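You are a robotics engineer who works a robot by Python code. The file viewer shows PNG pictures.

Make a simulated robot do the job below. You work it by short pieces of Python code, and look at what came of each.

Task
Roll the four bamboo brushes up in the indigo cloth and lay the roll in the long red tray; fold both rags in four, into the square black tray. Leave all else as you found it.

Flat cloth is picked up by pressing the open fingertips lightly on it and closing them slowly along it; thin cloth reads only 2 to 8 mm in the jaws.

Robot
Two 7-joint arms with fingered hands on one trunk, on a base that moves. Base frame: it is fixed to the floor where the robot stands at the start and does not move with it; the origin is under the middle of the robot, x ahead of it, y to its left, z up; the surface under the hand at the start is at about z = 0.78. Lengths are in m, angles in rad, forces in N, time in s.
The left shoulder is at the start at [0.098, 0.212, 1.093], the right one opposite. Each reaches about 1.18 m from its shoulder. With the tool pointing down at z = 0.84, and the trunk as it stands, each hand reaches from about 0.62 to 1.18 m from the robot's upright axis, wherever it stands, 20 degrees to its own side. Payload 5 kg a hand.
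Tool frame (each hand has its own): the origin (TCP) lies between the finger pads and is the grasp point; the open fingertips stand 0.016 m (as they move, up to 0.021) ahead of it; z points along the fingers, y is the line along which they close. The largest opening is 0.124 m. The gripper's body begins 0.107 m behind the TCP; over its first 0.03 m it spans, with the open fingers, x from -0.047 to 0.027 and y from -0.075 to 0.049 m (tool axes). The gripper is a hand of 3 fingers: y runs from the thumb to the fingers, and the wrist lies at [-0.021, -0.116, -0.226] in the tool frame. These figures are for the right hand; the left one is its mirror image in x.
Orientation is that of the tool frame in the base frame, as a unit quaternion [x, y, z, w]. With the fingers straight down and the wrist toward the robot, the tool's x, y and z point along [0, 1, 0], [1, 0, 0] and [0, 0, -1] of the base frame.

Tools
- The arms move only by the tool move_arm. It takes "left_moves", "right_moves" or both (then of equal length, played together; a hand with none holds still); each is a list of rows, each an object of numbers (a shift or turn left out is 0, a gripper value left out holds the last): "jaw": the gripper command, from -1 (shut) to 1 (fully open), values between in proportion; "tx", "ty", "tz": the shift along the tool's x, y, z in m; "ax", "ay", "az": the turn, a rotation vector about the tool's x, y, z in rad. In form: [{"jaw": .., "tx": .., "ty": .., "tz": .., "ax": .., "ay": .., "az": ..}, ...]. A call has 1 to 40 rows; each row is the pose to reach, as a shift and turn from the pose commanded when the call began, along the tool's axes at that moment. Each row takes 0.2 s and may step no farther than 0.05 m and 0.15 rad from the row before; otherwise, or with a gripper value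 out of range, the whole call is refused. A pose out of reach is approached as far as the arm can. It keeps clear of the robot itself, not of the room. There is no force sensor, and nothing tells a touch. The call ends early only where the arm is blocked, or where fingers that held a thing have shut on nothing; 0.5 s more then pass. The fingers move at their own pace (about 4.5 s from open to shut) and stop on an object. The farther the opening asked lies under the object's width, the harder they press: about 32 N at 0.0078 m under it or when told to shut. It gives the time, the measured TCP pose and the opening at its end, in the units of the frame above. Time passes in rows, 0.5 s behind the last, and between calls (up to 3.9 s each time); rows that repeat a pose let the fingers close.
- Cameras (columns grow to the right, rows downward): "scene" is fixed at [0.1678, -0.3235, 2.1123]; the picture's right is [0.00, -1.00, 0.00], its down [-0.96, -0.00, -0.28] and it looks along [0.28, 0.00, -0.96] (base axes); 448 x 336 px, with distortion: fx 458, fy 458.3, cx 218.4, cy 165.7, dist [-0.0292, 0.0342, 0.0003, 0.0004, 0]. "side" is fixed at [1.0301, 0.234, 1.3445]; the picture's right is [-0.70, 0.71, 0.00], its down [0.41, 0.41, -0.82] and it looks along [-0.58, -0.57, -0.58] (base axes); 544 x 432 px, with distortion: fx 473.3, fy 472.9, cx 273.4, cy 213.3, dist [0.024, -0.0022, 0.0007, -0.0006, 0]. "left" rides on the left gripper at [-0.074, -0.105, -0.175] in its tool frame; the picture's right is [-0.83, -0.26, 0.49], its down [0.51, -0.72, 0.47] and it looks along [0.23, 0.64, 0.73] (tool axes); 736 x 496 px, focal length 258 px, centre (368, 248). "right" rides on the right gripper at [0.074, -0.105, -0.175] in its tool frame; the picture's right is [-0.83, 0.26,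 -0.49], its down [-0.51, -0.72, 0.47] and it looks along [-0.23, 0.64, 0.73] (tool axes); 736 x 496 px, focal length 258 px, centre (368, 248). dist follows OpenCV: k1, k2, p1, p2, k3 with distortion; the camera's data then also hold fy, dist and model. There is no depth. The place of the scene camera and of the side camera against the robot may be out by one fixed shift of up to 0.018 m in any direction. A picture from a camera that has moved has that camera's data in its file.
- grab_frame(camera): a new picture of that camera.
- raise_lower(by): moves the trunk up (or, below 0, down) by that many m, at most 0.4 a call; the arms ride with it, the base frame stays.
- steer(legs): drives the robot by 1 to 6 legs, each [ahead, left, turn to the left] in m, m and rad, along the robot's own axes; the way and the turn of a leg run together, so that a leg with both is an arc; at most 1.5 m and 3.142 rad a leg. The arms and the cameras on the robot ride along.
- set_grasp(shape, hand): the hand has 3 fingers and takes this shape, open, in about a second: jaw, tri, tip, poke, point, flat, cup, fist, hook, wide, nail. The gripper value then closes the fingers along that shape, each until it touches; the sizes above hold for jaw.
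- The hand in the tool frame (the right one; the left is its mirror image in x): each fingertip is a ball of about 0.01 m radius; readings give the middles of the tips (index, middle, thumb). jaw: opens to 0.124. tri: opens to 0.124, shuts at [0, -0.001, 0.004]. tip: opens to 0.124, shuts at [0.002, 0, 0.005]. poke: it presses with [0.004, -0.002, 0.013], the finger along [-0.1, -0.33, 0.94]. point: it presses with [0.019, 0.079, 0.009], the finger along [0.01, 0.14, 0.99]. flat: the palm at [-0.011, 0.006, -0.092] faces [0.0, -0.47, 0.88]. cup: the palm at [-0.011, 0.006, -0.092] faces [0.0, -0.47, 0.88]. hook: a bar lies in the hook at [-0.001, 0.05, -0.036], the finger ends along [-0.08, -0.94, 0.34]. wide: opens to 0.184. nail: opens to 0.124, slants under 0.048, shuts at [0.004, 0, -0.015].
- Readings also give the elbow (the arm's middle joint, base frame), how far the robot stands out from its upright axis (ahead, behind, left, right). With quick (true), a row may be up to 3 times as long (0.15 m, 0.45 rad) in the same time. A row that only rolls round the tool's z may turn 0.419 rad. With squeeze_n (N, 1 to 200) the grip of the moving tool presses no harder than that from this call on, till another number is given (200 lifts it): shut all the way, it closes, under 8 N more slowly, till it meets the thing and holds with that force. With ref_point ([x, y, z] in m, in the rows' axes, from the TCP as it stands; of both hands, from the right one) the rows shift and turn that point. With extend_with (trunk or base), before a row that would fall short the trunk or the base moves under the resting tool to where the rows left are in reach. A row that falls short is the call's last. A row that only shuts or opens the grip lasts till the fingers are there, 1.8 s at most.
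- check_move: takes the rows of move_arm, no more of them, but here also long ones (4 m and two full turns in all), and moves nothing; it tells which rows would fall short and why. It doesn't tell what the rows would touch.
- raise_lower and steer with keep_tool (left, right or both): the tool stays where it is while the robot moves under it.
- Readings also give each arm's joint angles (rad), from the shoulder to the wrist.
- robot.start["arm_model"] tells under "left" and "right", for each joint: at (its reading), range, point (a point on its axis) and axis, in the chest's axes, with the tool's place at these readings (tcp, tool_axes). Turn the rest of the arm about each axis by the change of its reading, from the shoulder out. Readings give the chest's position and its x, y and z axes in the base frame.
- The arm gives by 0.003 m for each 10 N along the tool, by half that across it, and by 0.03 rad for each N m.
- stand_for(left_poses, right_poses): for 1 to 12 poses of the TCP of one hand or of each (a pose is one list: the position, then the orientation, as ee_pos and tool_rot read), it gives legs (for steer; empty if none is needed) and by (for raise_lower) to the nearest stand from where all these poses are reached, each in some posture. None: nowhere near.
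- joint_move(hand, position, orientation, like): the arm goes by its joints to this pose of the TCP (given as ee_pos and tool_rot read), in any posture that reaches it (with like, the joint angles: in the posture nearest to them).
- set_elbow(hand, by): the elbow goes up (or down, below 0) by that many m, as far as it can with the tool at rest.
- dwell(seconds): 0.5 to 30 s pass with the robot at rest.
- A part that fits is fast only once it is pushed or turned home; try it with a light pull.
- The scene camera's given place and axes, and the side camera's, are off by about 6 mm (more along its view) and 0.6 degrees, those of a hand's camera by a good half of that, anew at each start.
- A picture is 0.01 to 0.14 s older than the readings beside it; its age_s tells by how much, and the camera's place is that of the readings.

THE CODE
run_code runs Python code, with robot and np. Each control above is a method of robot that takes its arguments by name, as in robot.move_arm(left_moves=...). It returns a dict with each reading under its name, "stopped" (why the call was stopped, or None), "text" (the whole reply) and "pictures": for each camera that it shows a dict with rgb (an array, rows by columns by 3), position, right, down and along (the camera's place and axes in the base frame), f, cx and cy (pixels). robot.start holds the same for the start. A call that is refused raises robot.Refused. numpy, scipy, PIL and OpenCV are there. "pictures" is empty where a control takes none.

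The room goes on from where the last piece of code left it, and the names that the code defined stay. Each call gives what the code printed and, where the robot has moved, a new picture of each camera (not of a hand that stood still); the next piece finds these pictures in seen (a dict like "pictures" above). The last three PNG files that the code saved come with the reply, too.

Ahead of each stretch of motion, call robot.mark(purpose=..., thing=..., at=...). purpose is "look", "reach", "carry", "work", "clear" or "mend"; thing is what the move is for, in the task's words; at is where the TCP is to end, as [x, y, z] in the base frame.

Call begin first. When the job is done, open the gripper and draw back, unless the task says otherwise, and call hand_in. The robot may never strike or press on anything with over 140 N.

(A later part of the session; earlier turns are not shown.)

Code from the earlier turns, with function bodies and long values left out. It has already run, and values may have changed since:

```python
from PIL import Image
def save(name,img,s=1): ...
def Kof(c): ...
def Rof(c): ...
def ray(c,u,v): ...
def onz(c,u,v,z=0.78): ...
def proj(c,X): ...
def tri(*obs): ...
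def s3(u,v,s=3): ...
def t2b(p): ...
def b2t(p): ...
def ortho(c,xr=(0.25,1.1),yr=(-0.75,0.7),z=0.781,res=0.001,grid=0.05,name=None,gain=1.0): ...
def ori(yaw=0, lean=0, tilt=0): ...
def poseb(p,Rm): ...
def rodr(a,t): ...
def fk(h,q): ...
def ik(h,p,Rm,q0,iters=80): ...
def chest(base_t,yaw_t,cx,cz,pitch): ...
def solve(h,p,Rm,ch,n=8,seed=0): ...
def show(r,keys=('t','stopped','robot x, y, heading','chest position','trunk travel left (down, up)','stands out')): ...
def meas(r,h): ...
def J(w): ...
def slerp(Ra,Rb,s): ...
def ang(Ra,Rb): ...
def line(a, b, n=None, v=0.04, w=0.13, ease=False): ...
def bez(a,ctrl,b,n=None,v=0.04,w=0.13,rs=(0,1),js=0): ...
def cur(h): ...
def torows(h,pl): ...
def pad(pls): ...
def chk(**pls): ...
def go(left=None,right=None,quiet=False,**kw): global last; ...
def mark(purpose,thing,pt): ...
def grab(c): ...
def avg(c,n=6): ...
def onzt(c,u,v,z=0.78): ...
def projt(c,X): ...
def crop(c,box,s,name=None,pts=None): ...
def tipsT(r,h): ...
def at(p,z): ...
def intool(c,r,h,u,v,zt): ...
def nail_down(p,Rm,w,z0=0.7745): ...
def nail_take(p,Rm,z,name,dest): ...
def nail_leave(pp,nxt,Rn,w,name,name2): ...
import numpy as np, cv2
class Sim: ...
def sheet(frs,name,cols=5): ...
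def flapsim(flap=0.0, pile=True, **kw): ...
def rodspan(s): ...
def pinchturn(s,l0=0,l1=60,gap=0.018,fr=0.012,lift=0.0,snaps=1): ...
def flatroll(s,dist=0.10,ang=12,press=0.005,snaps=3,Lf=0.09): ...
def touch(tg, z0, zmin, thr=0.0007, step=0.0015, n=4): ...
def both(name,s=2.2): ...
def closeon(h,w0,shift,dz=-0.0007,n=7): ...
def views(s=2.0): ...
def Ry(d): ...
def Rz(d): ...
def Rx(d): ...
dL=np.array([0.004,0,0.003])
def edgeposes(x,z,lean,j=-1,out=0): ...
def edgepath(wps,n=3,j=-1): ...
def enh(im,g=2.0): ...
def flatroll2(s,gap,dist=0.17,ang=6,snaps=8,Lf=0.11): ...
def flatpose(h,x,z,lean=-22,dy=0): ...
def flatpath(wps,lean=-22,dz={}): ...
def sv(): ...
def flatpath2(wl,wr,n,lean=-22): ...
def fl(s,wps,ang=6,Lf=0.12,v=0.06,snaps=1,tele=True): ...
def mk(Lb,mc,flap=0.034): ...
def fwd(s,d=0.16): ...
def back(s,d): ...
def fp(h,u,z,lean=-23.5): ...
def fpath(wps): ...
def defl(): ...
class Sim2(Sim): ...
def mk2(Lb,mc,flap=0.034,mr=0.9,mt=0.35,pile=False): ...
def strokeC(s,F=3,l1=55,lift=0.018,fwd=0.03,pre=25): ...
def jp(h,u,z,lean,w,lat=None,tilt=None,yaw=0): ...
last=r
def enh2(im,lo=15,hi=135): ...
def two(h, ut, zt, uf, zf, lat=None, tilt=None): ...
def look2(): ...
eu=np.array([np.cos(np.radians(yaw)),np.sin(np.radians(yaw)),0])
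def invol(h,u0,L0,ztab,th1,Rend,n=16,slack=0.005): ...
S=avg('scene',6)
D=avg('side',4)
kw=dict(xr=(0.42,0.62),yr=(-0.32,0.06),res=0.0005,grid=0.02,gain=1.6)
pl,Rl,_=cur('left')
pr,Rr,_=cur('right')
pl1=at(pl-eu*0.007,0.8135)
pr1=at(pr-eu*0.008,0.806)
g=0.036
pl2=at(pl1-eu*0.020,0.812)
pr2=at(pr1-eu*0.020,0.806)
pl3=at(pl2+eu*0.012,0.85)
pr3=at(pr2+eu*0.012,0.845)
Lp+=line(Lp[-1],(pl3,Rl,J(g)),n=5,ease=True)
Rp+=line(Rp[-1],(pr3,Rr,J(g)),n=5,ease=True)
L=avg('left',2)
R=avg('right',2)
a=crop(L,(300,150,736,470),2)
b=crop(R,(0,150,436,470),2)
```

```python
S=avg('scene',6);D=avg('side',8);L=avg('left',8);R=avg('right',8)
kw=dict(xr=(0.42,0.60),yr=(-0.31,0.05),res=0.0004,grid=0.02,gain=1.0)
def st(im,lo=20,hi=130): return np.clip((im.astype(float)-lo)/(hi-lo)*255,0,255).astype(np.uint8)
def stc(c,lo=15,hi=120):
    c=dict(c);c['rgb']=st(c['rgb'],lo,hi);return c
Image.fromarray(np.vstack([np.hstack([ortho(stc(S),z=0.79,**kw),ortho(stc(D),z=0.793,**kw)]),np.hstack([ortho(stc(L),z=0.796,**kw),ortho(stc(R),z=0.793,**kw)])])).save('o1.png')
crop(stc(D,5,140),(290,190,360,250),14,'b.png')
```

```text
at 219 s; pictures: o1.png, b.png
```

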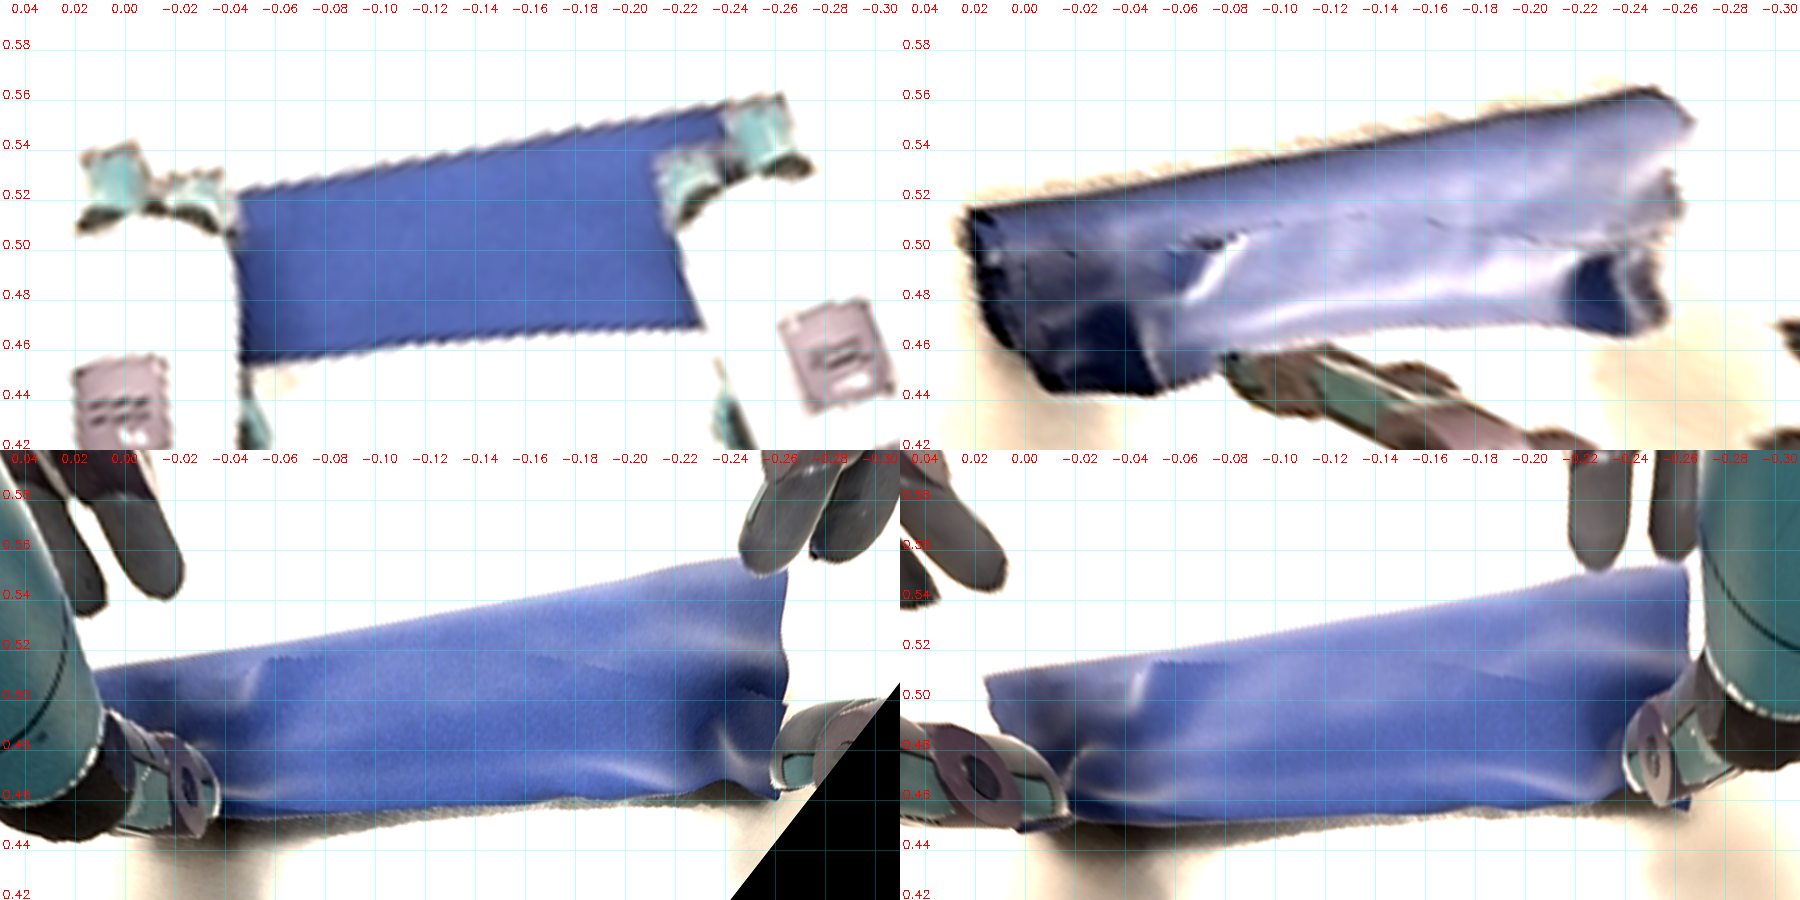

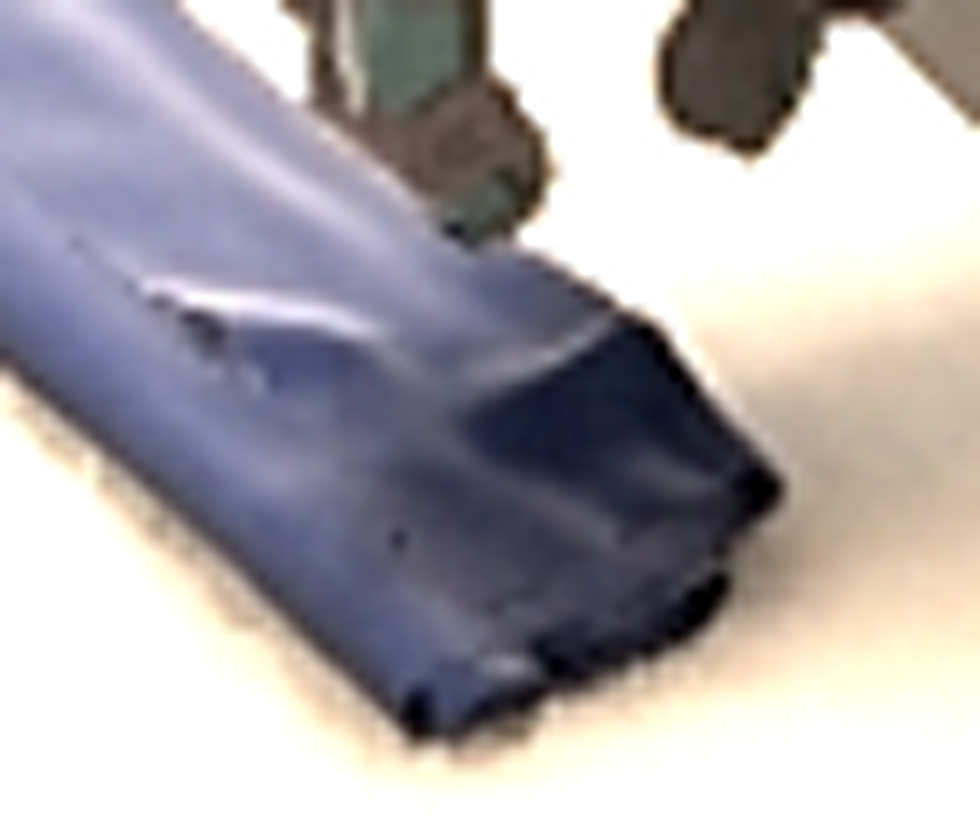

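```python
from scipy.optimize import brentq
def tipm(h,w):
    sg=1 if h=='left' else -1
    return np.array([[-0.009*sg,0.0095+w/2,0.005],[0.0163*sg,0.010+w/2,0.005],[0,-0.011-w/2,0.004-0.002*(w/0.124)**2]])
def pinpose(h,pm,zt,w,yaw,tilt):
    # middle tip centre at pm, thumb tip centre at height zt
    t=tipm(h,w)
    f=lambda ln:(pm+ori(yaw,ln,tilt)@(t[2]-t[1]))[2]-zt
    ln=brentq(f,-50,50);Rm=ori(yaw,ln,tilt)
    return (pm-Rm@t[1],Rm,J(w) if w>0 else -1),ln
pmL=np.array([0.511,-0.018,0.8085]);pmR=np.array([0.537,-0.208,0.8045])
PL,l1=pinpose('left',pmL,0.8090,0.0,10.5,7);PR,l2=pinpose('right',pmR,0.8055,0.012,10.5,-7)
print(PL[0],l1,PR[0],l2,PL[0]+tipm('left',0)@PL[1].T,PR[0]+tipm('right',0.012)@PR[1].T)
mark('reach','indigo cloth, doubled hem',PR[0])
up=np.array([0,0,0.006])
Lp=bez(cur('left'),[at(PL[0],0.845)],(PL[0]+up,PL[1],PL[2]),n=8);Rp=bez(cur('right'),[at(PR[0],0.845)],(PR[0]+up,PR[1],PR[2]),n=8)
go(left=Lp,right=Rp)
print(tipsT(last,'left'),tipsT(last,'right'))
L=avg('left',4);R=avg('right',4);D=avg('side',4)
a=crop(stc(L,10,130),(300,180,660,400),2.5);b=crop(stc(R,10,130),(76,180,436,400),2.5)
Image.fromarray(np.hstack([a,b])).save('a.png');crop(stc(D,5,160),(240,150,360,250),9,'b.png')
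```

```text
[ 0.5033 -0.0353  0.8142] -6.723200741395726 [ 0.518  -0.1957  0.8105] -3.460929426287327 [[ 0.5147 -0.0428  0.8115]
 [ 0.511  -0.018   0.8085]
 [ 0.4931 -0.0377  0.809 ]] [[ 0.5318 -0.1834  0.8075]
 [ 0.537  -0.208   0.8045]
 [ 0.5015 -0.1983  0.8055]]
t 220.8 left at [ 0.5042 -0.035   0.8205] err mm [1.  0.3 0.3] rot [-0.003 -0.006  0.002] w 0.0 tips [[-0.0091, 0.0052, 0.0046], [0.0162, 0.0034, 0.0035], [0.0004, -0.0069, 0.0032]]
t 220.8 right at [ 0.5189 -0.1962  0.8161] err mm [ 0.8 -0.6 -0.4] rot [-0.001 -0.005  0.004] w 0.0118 tips [[0.0092, 0.009, 0.0036], [-0.0161, 0.0111, 0.0027], [0.0006, -0.008, 0.0012]]
[[ 0.5115 -0.0434  0.8177]
 [ 0.5053 -0.0189  0.8155]
 [ 0.4979 -0.0362  0.8165]] [[ 0.5261 -0.1851  0.8142]
 [ 0.533  -0.2095  0.8122]
 [ 0.511  -0.197   0.8145]]
at 221 s; pictures: scene, right, left, side, a.png, b.png
```

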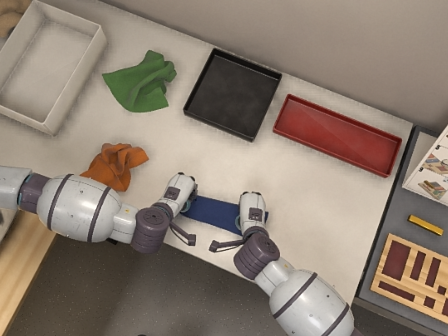

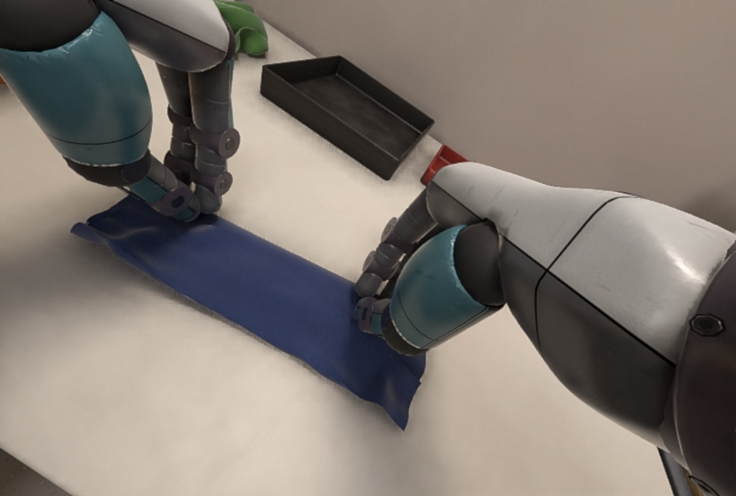

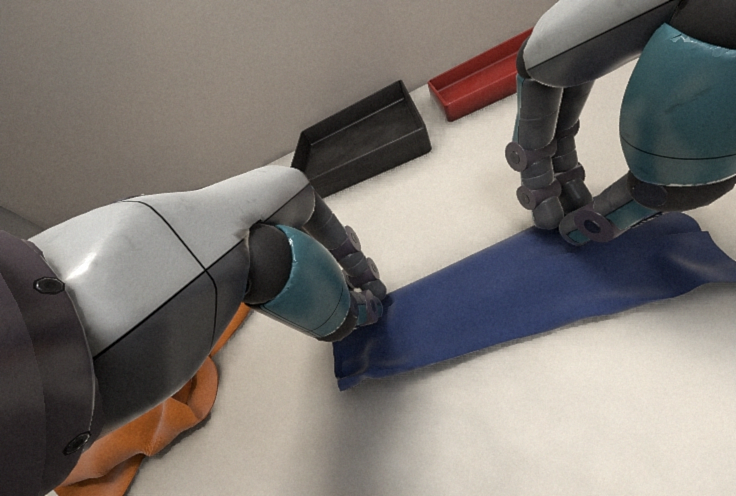

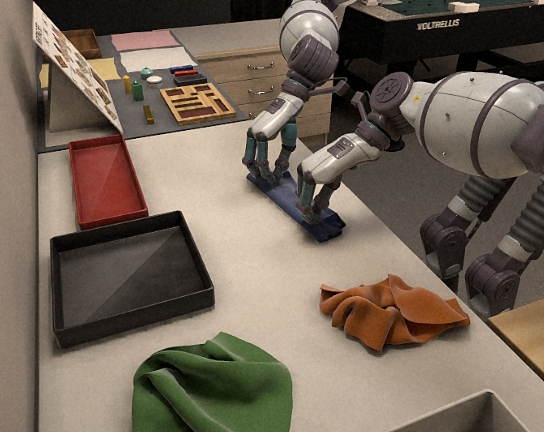

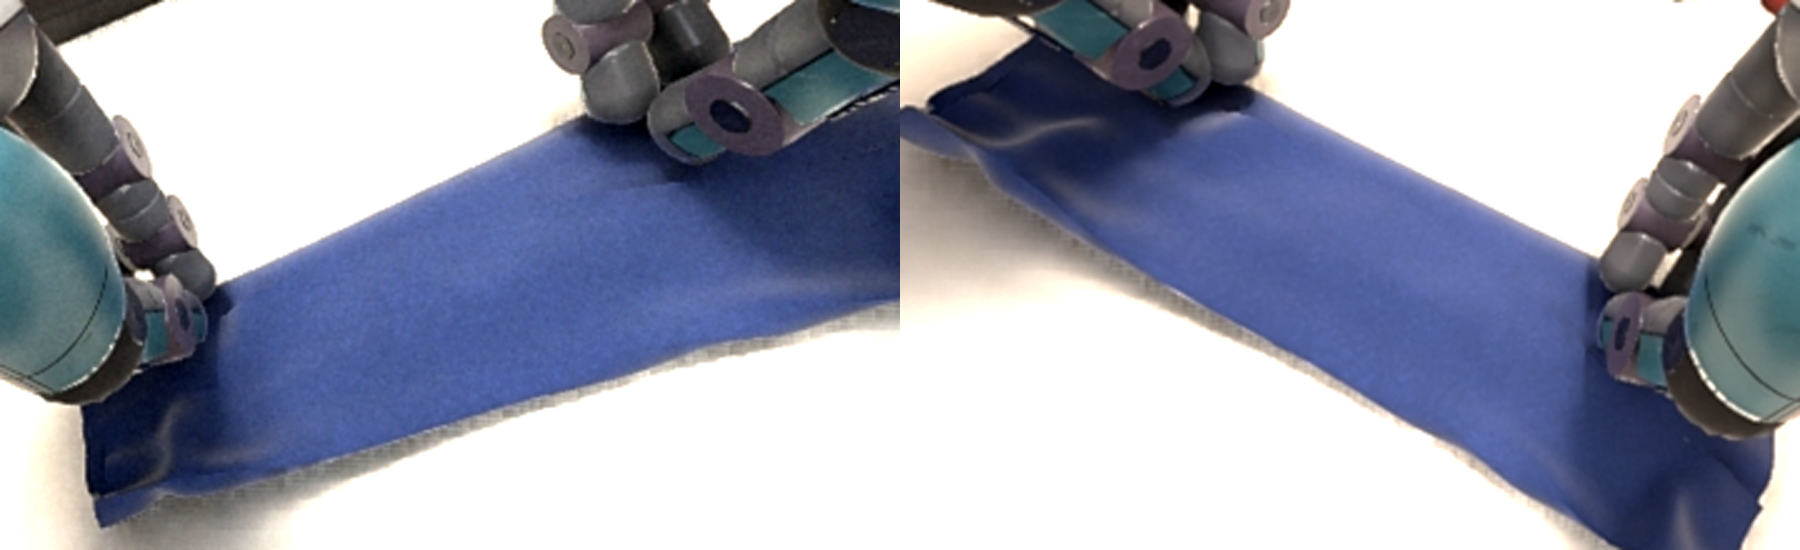

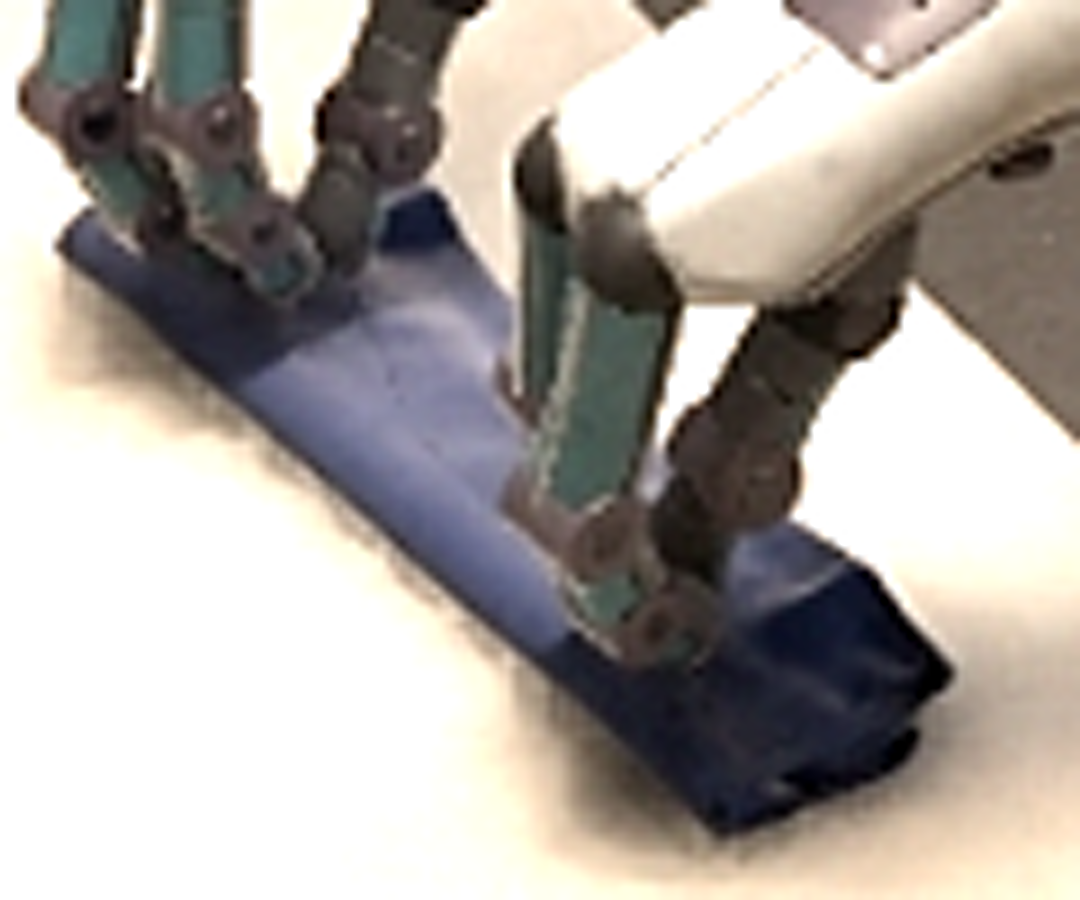

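```python
r=robot.check_move(left_moves=[{}],right_moves=[{}]);print(r['text'])
print([k for k in r.keys()])
L=avg('left',2);R=avg('right',2)
a=crop(stc(L,10,130),(480,150,660,290),5,pts=tipsT(last,'right')+dL);b=crop(stc(R,10,130),(120,130,300,270),5,pts=tipsT(last,'left')-dL)
Image.fromarray(np.hstack([a,b])).save('a.png')
```

```text
every row is in reach
left fingertips at the last pose, as now bent (base frame): [[0.451, -0.245, 0.817], [0.454, -0.22, 0.815], [0.441, -0.232, 0.816]]
right fingertips at the last pose, as now bent (base frame): [[0.407, -0.381, 0.815], [0.405, -0.406, 0.812], [0.389, -0.385, 0.815]]
['stopped', 'text', 'every row is in reach', 'left fingertips at the last pose, as now bent (base frame)', 'right fingertips at the last pose, as now bent (base frame)', 'pictures']
at 221 s; pictures: scene, side, a.png
```

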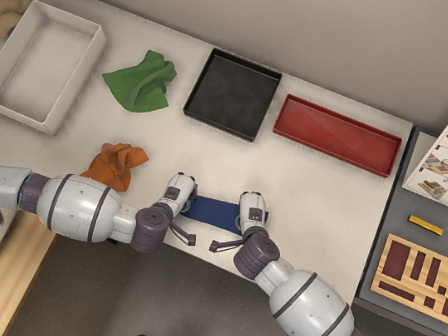

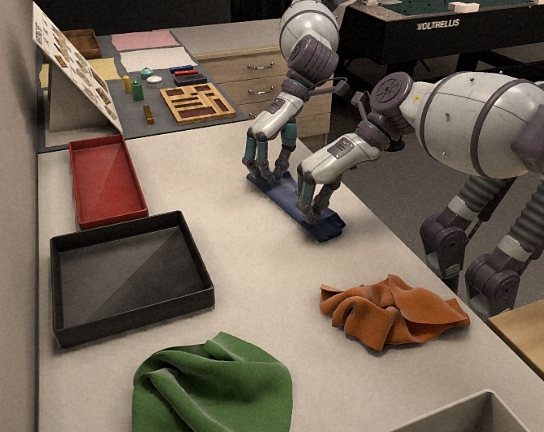

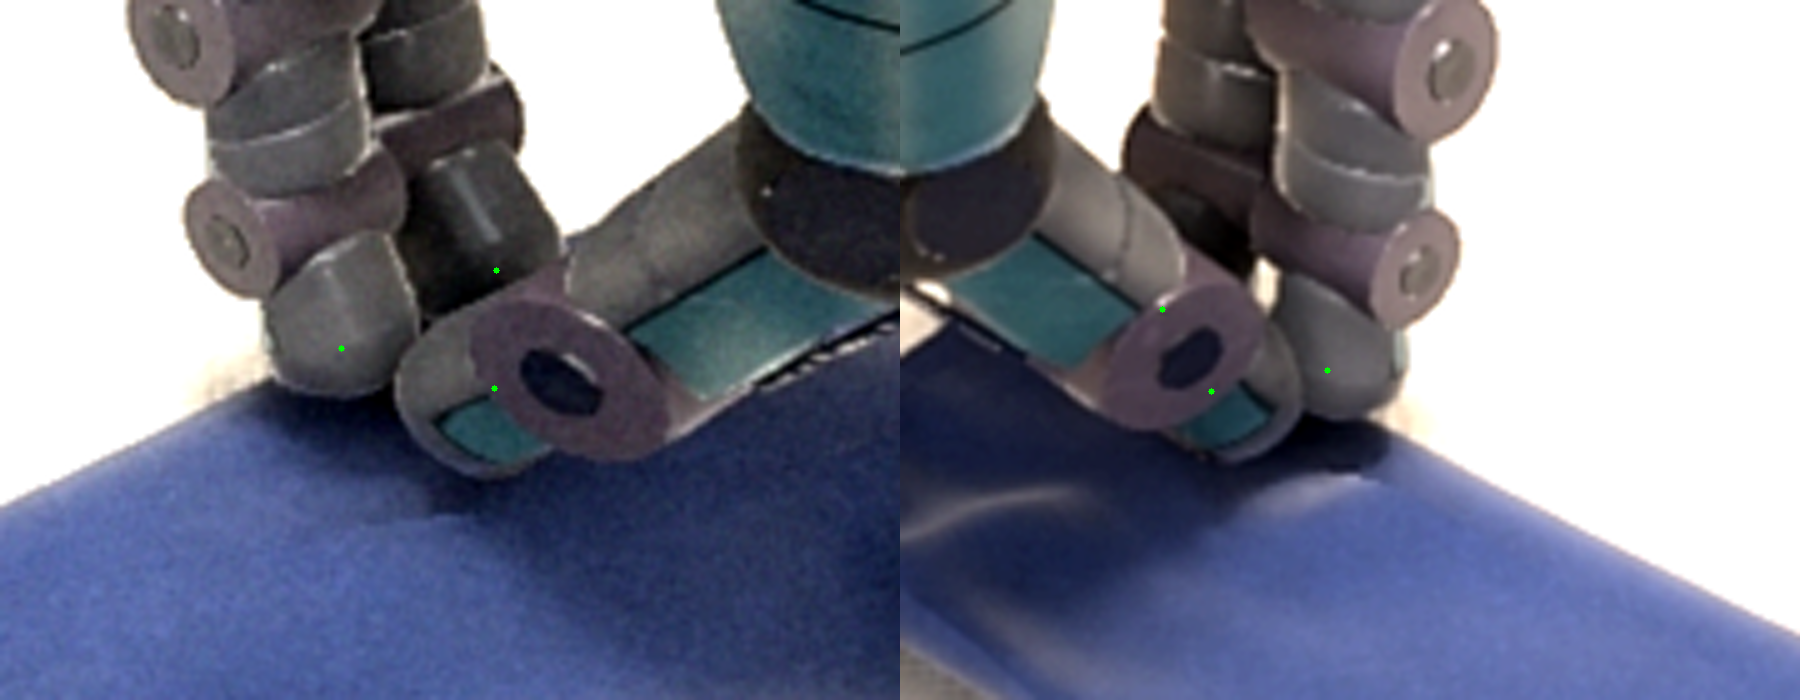

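```python
PR,l2=pinpose('right',np.array([0.537,-0.208,0.8045]),0.8055,0.016,10.5,-7)
pl=cur('left')[0];PL=(at(pl+eu*0.002,0.8125),cur('left')[1],-1)
mark('work','indigo cloth, press on bundle and hem',PR[0])
Rp=line(cur('right'),(at(PR[0],0.8150),PR[1],PR[2]),n=3);Rp+=line(Rp[-1],(at(PR[0],0.8085),PR[1],PR[2]),n=4)
Lp=line(cur('left'),PL,n=7,ease=True)
go(left=Lp,right=Rp)
print(tipsT(last,'left'),tipsT(last,'right'))
```

```text
t 222.8 left at [ 0.5054 -0.0347  0.8115] err mm [ 0.2  0.2 -1. ] rot [-0.003 -0.006  0.002] w 0.0 tips [[-0.0092, 0.003, 0.0055], [0.0154, 0.0011, 0.0024], [0.0022, -0.0054, 0.0022]]
t 222.8 right at [ 0.5169 -0.1967  0.8085] err mm [ 0.8 -0.6  0. ] rot [-0.003 -0.003  0.005] w 0.0168 tips [[0.0094, 0.0184, 0.0046], [-0.016, 0.0186, 0.0058], [0.0005, -0.0181, 0.0031]]
[[ 0.5107 -0.0437  0.8076]
 [ 0.5042 -0.0196  0.8074]
 [ 0.5001 -0.0337  0.8084]] [[ 0.5333 -0.1835  0.8061]
 [ 0.5384 -0.2081  0.8019]
 [ 0.4992 -0.1992  0.8045]]
at 223 s; pictures: scene, right, left, side
```

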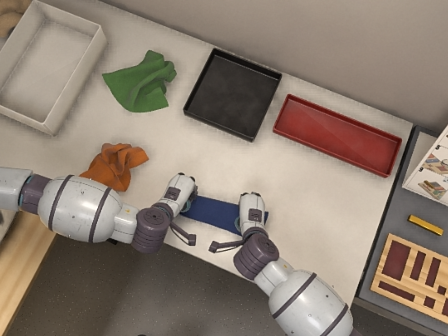

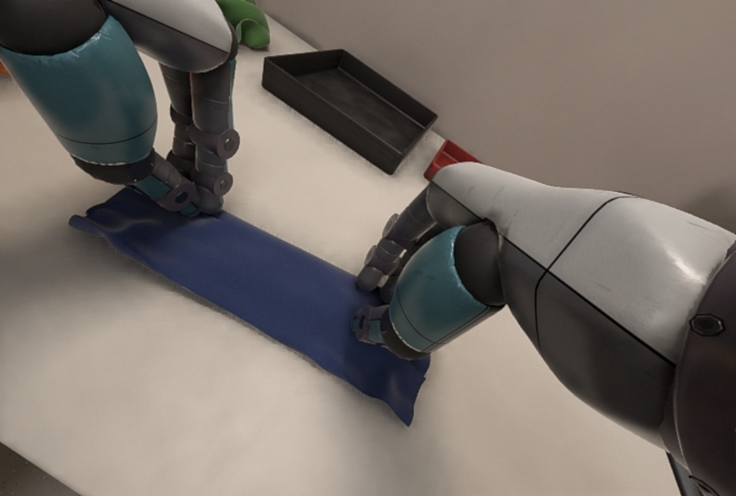

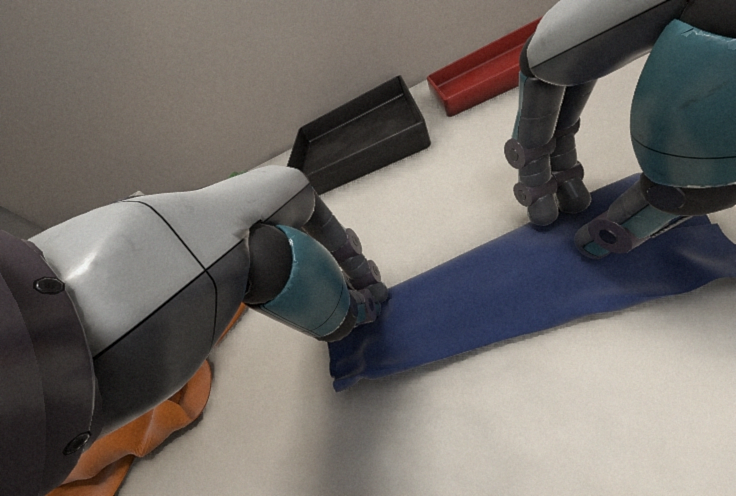

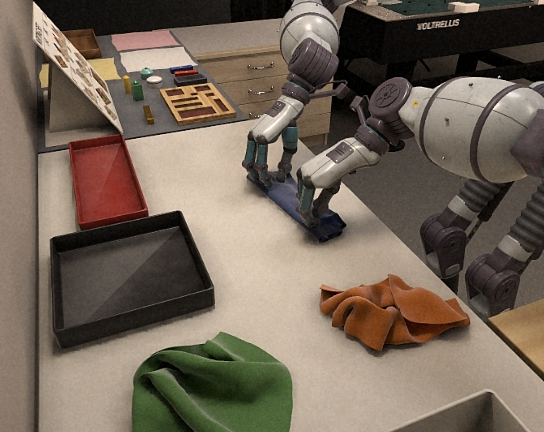

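```python
pl,Rl,_=cur('left');pr,Rr,jr=cur('right')
go(left=line(cur('left'),(at(pl,0.8085),Rl,-1),n=2),right=line(cur('right'),(at(pr,0.8055),Rr,jr),n=2))
print(tipsT(last,'left'),tipsT(last,'right'))
L=avg('left',2);R=avg('right',2)
a=crop(stc(L,10,130),(480,150,680,310),4.5);b=crop(stc(R,10,130),(80,130,280,290),4.5)
Image.fromarray(np.hstack([a,b])).save('a.png')
```

```text
t 223.7 left at [ 0.505  -0.0348  0.8097] err mm [-0.2  0.1  1.2] rot [-0.003 -0.006  0.002] w 0.0 tips [[-0.0073, 0.0038, 0.0051], [0.0154, 0.0011, 0.0024], [0.0022, -0.0054, 0.0022]]
t 223.7 right at [ 0.5164 -0.1965  0.8083] err mm [ 0.3 -0.4  2.8] rot [-0.003 -0.003  0.005] w 0.0157 tips [[0.0094, 0.0184, 0.0046], [-0.0161, 0.0172, 0.0037], [0.0, -0.0188, 0.0041]]
[[ 0.5107 -0.0418  0.8061]
 [ 0.5039 -0.0198  0.8056]
 [ 0.4997 -0.0339  0.8066]] [[ 0.5328 -0.1833  0.8059]
 [ 0.5365 -0.2085  0.8037]
 [ 0.4981 -0.1995  0.8032]]
at 224 s; pictures: scene, side, a.png
```

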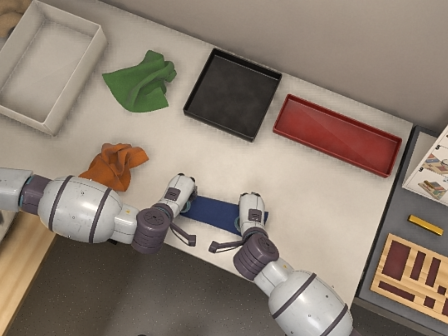

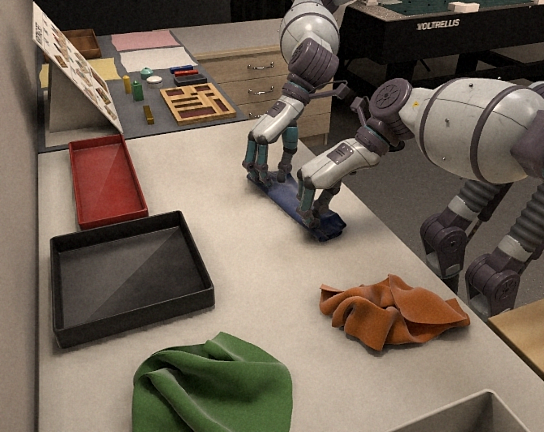

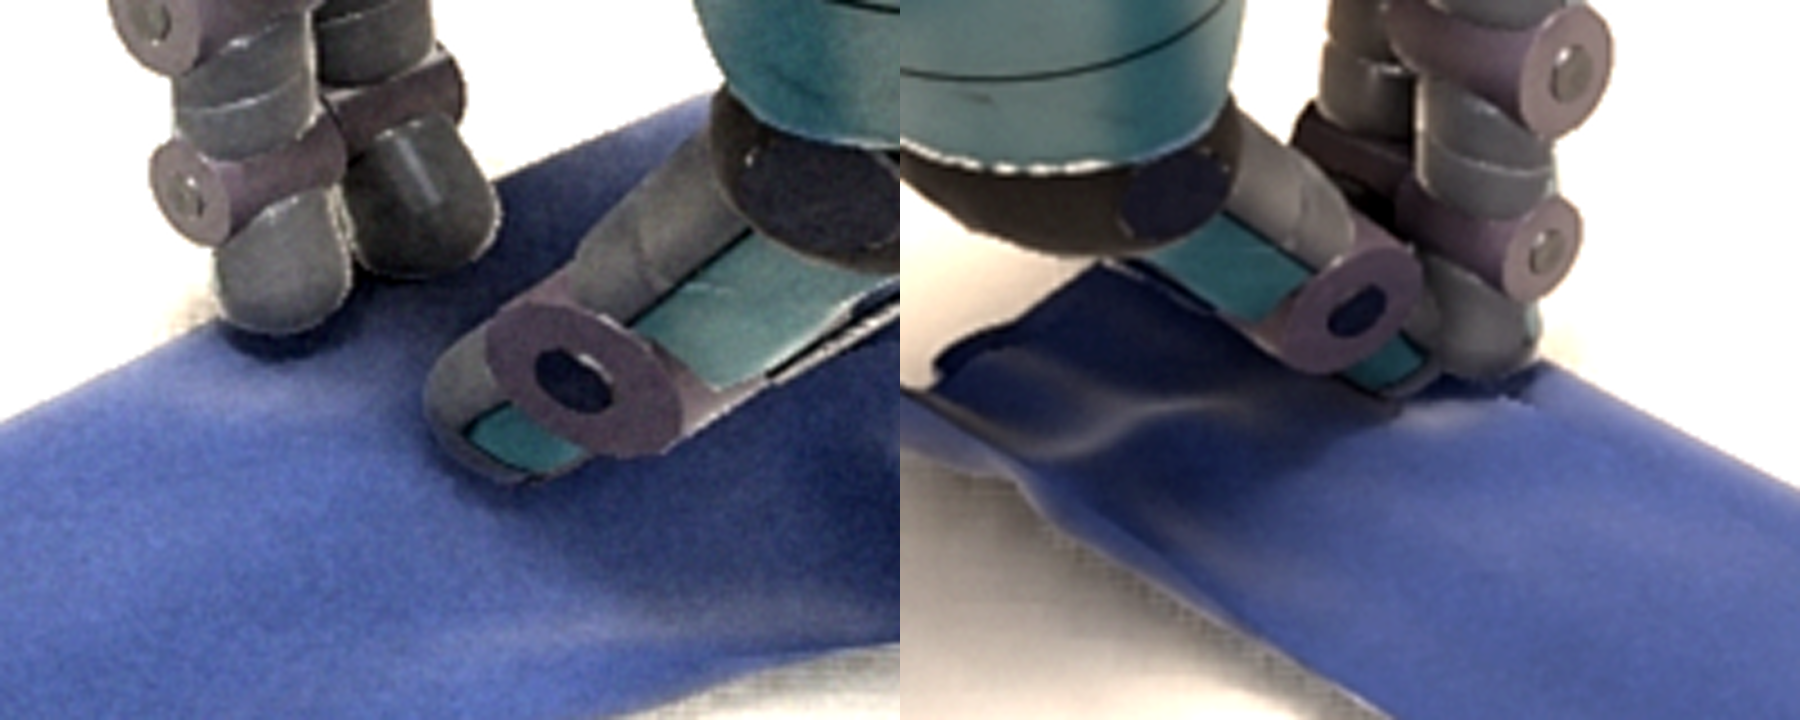

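```python
PM={'left':np.array([0.509,-0.019,0.8042]),'right':np.array([0.537,-0.208,0.8017])}
TOP={'left':0.8062,'right':0.8037};LOW={'left':0.7950,'right':0.7920};XR={'left':0.472,'right':0.502};TI={'left':7,'right':-7}
def terr(h,X,ov=0.001):
    s=max(0,XR[h]-X);Rr_=0.018
    z=TOP[h]-(Rr_-np.sqrt(max(Rr_**2-s*s,0))) if s<Rr_ else -1
    return max(z,LOW[h])-ov
def dragpose(h,w,ov=0.001):
    zt=TOP[h]
    for k in range(30):
        P,ln=pinpose(h,PM[h],zt,w,10.5,TI[h]);X=(P[0]+P[1]@tipm(h,w)[2])[0];zt=0.7*zt+0.3*terr(h,X,ov)
    return P,ln,X,zt
P13=dragpose('left',0.013)[0]
Lp=line(cur('left'),P13,n=5)+[dragpose('left',w)[0] for w in (0.016,0.019)]
wsR=np.linspace(0.016,0.041,8)[1:]
Rp=[dragpose('right',w)[0] for w in wsR]
for w in wsR: print(round(w,3),dragpose('right',w)[1:])
print(dragpose('left',0.013)[1:],dragpose('left',0.019)[1:])
mark('work','indigo cloth, slide the hem out',Rp[-1][0])
go(left=Lp,right=Rp)
print(tipsT(last,'left'),tipsT(last,'right'))
L=avg('left',3);R=avg('right',3);D=avg('side',3)
a=crop(stc(L,10,130),(320,170,736,400),2.2);b=crop(stc(R,10,130),(20,170,436,400),2.2)
Image.fromarray(np.hstack([a,b])).save('a.png');crop(stc(D,5,160),(240,150,360,250),9,'b.png')
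```

```text
0.02 (-5.446019014256056, np.float64(0.4940804191862307), np.float64(0.8008642237468778))
0.023 (-7.855328726778517, np.float64(0.49066944020254705), np.float64(0.798686429385856))
0.027 (-11.326817407987377, np.float64(0.48748135472120363), np.float64(0.7953399941653923))
0.03 (-15.475897220303457, np.float64(0.48466531282341996), 0.7910002862496217)
0.034 (-14.491351637110993, np.float64(0.4810853192677348), 0.7910002862496217)
0.037 (-13.631720657570062, np.float64(0.47751386143774166), 0.7910002862496217)
0.041 (-12.87513204938144, np.float64(0.4739494259431699), 0.7910002862496217)
(-3.364908325465804, np.float64(0.4783793850072627), np.float64(0.8052000225393402)) (-2.89713990683451, np.float64(0.47249475486351494), np.float64(0.8052000225393402))
t 225.9 left at [ 0.4929 -0.0376  0.8104] err mm [0.6 0.3 0.2] rot [-0.002 -0.004  0.006] w 0.0211 tips [[-0.0088, 0.0187, 0.0055], [0.015, 0.0196, 0.0042], [-0.0001, -0.0244, 0.0044]]
t 225.9 right at [ 0.5039 -0.1987  0.8028] err mm [ 0.5 -0.4  1.1] rot [-0.002  0.001  0.003] w 0.0428 tips [[0.0082, 0.0295, 0.0048], [-0.016, 0.0303, 0.0041], [0.0008, -0.0317, 0.0026]]
[[ 0.5133 -0.0433  0.8071]
 [ 0.5098 -0.0198  0.8054]
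 [ 0.4694 -0.0428  0.8047]] [[ 0.5314 -0.1847  0.8057]
 [ 0.5371 -0.2081  0.8037]
 [ 0.4739 -0.2033  0.7933]]
at 227 s; pictures: scene, right, left, side, a.png, b.png
```

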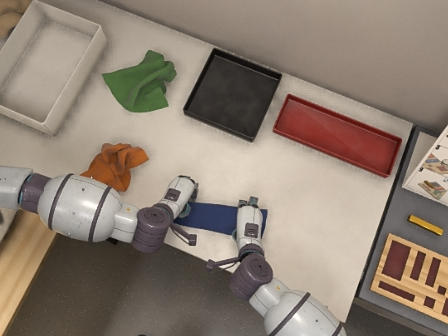

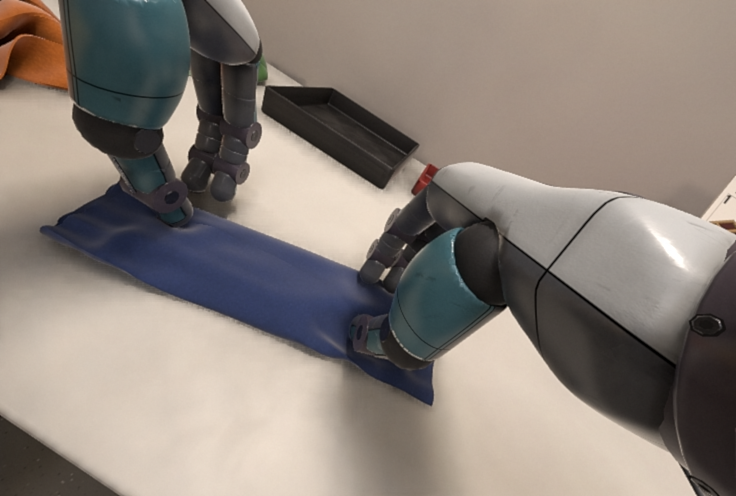

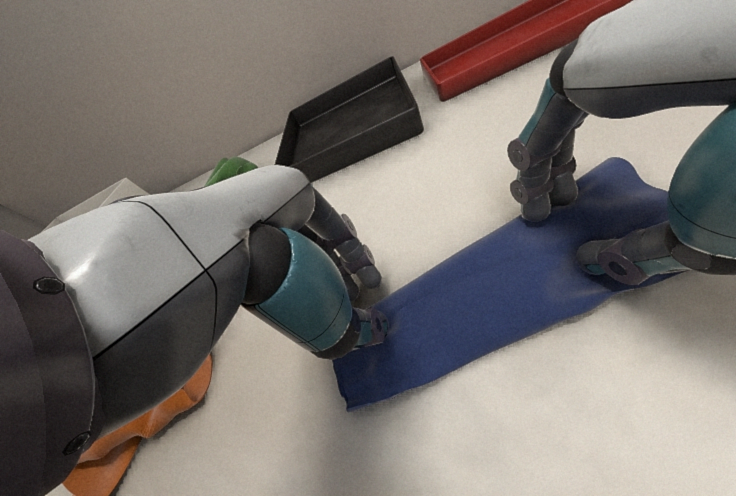

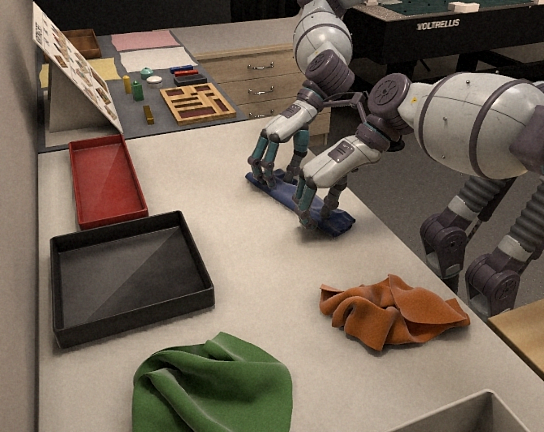

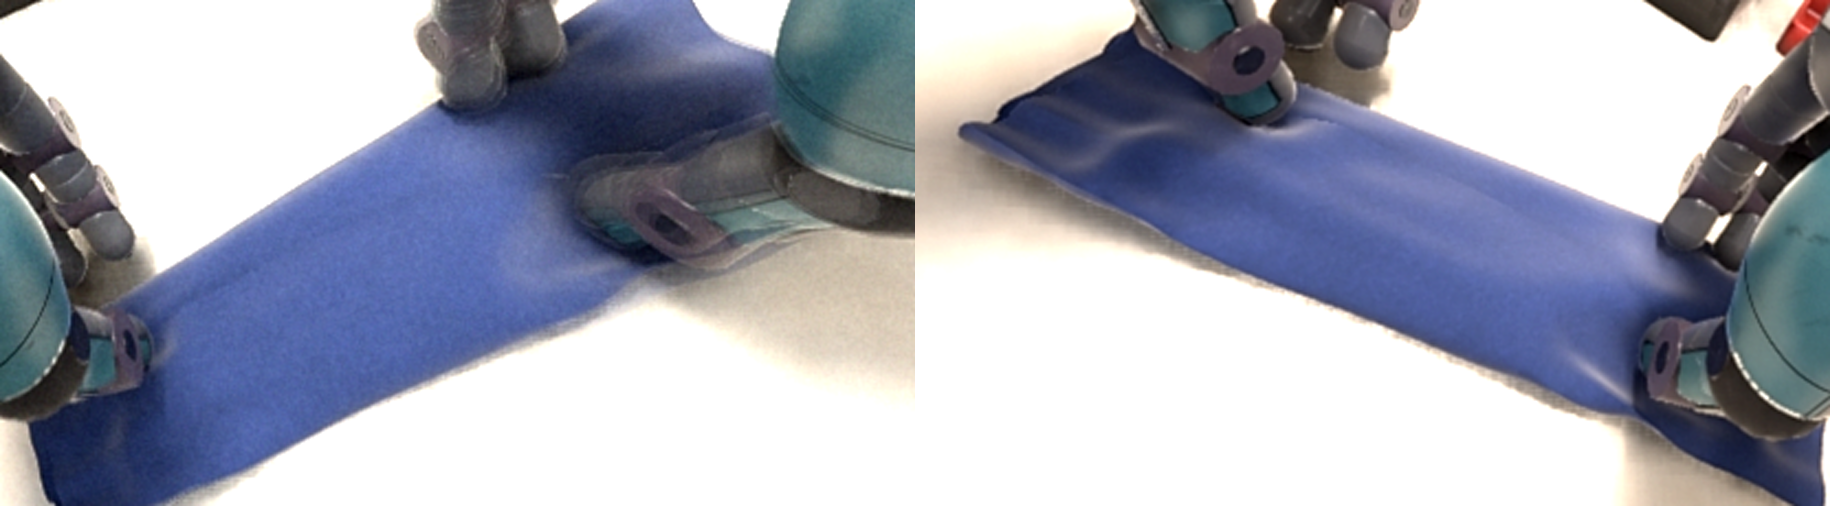

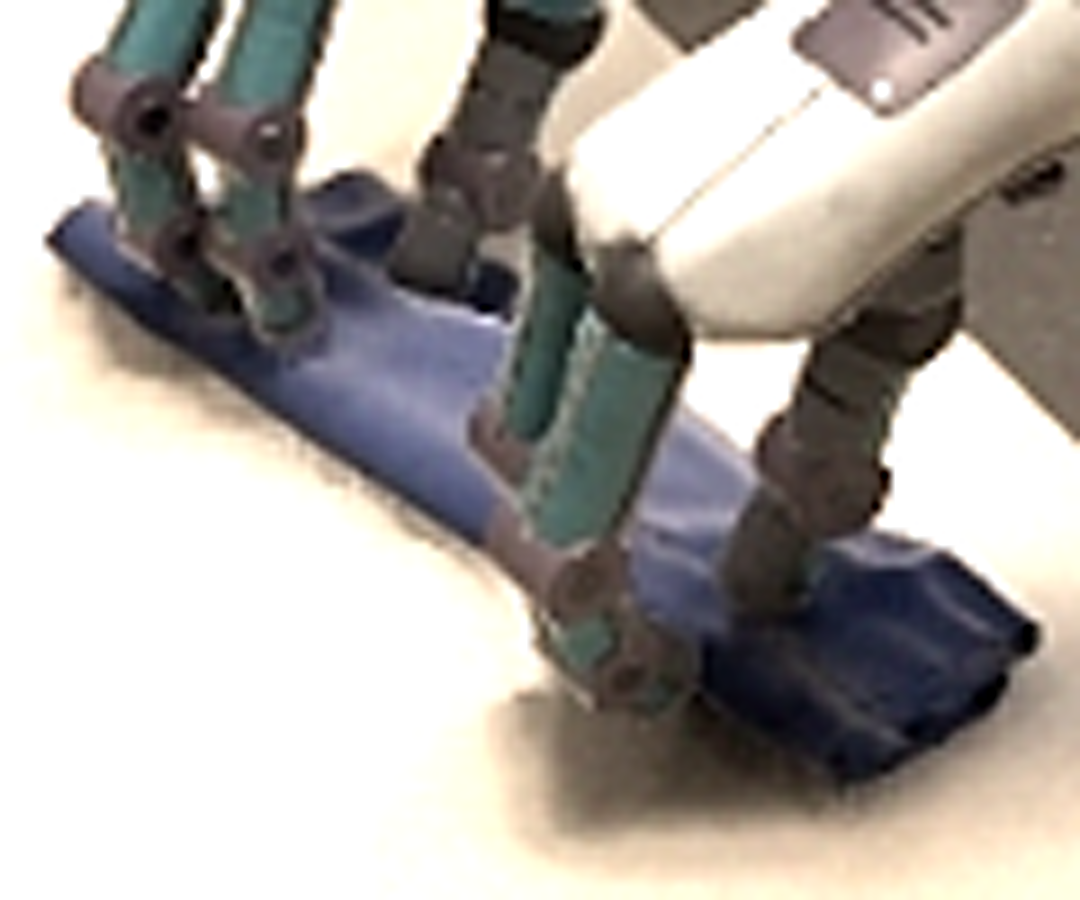

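```python
L=avg('left',6);R=avg('right',6);D=avg('side',6)
kw=dict(xr=(0.40,0.58),yr=(-0.31,0.05),res=0.0004,grid=0.02,gain=1.0)
Image.fromarray(np.vstack([ortho(stc(L),z=0.795,**kw),ortho(stc(R),z=0.792,**kw),ortho(stc(D),z=0.793,**kw)])).save('o1.png')
a=crop(stc(L,10,130),(480,140,720,340),4);b=crop(stc(R,10,130),(260,230,500,430),4)
Image.fromarray(np.hstack([a,b])).save('a.png')
r=robot.check_move(left_moves=[{}],right_moves=[{}]);
for h in('left','right'):print(b2t(np.array(r[h+' fingertips at the last pose, as now bent (base frame)']).T).T if False else np.array([b2t(np.array(p)) for p in r[h+' fingertips at the last pose, as now bent (base frame)']]))
```

```text
[[ 0.5136 -0.0435  0.807 ]
 [ 0.509  -0.0204  0.804 ]
 [ 0.4725 -0.0419  0.805 ]]
[[ 0.5266 -0.1852  0.803 ]
 [ 0.5339 -0.2093  0.8   ]
 [ 0.4809 -0.203   0.793 ]]
at 227 s; pictures: scene, side, o1.png, a.png
```

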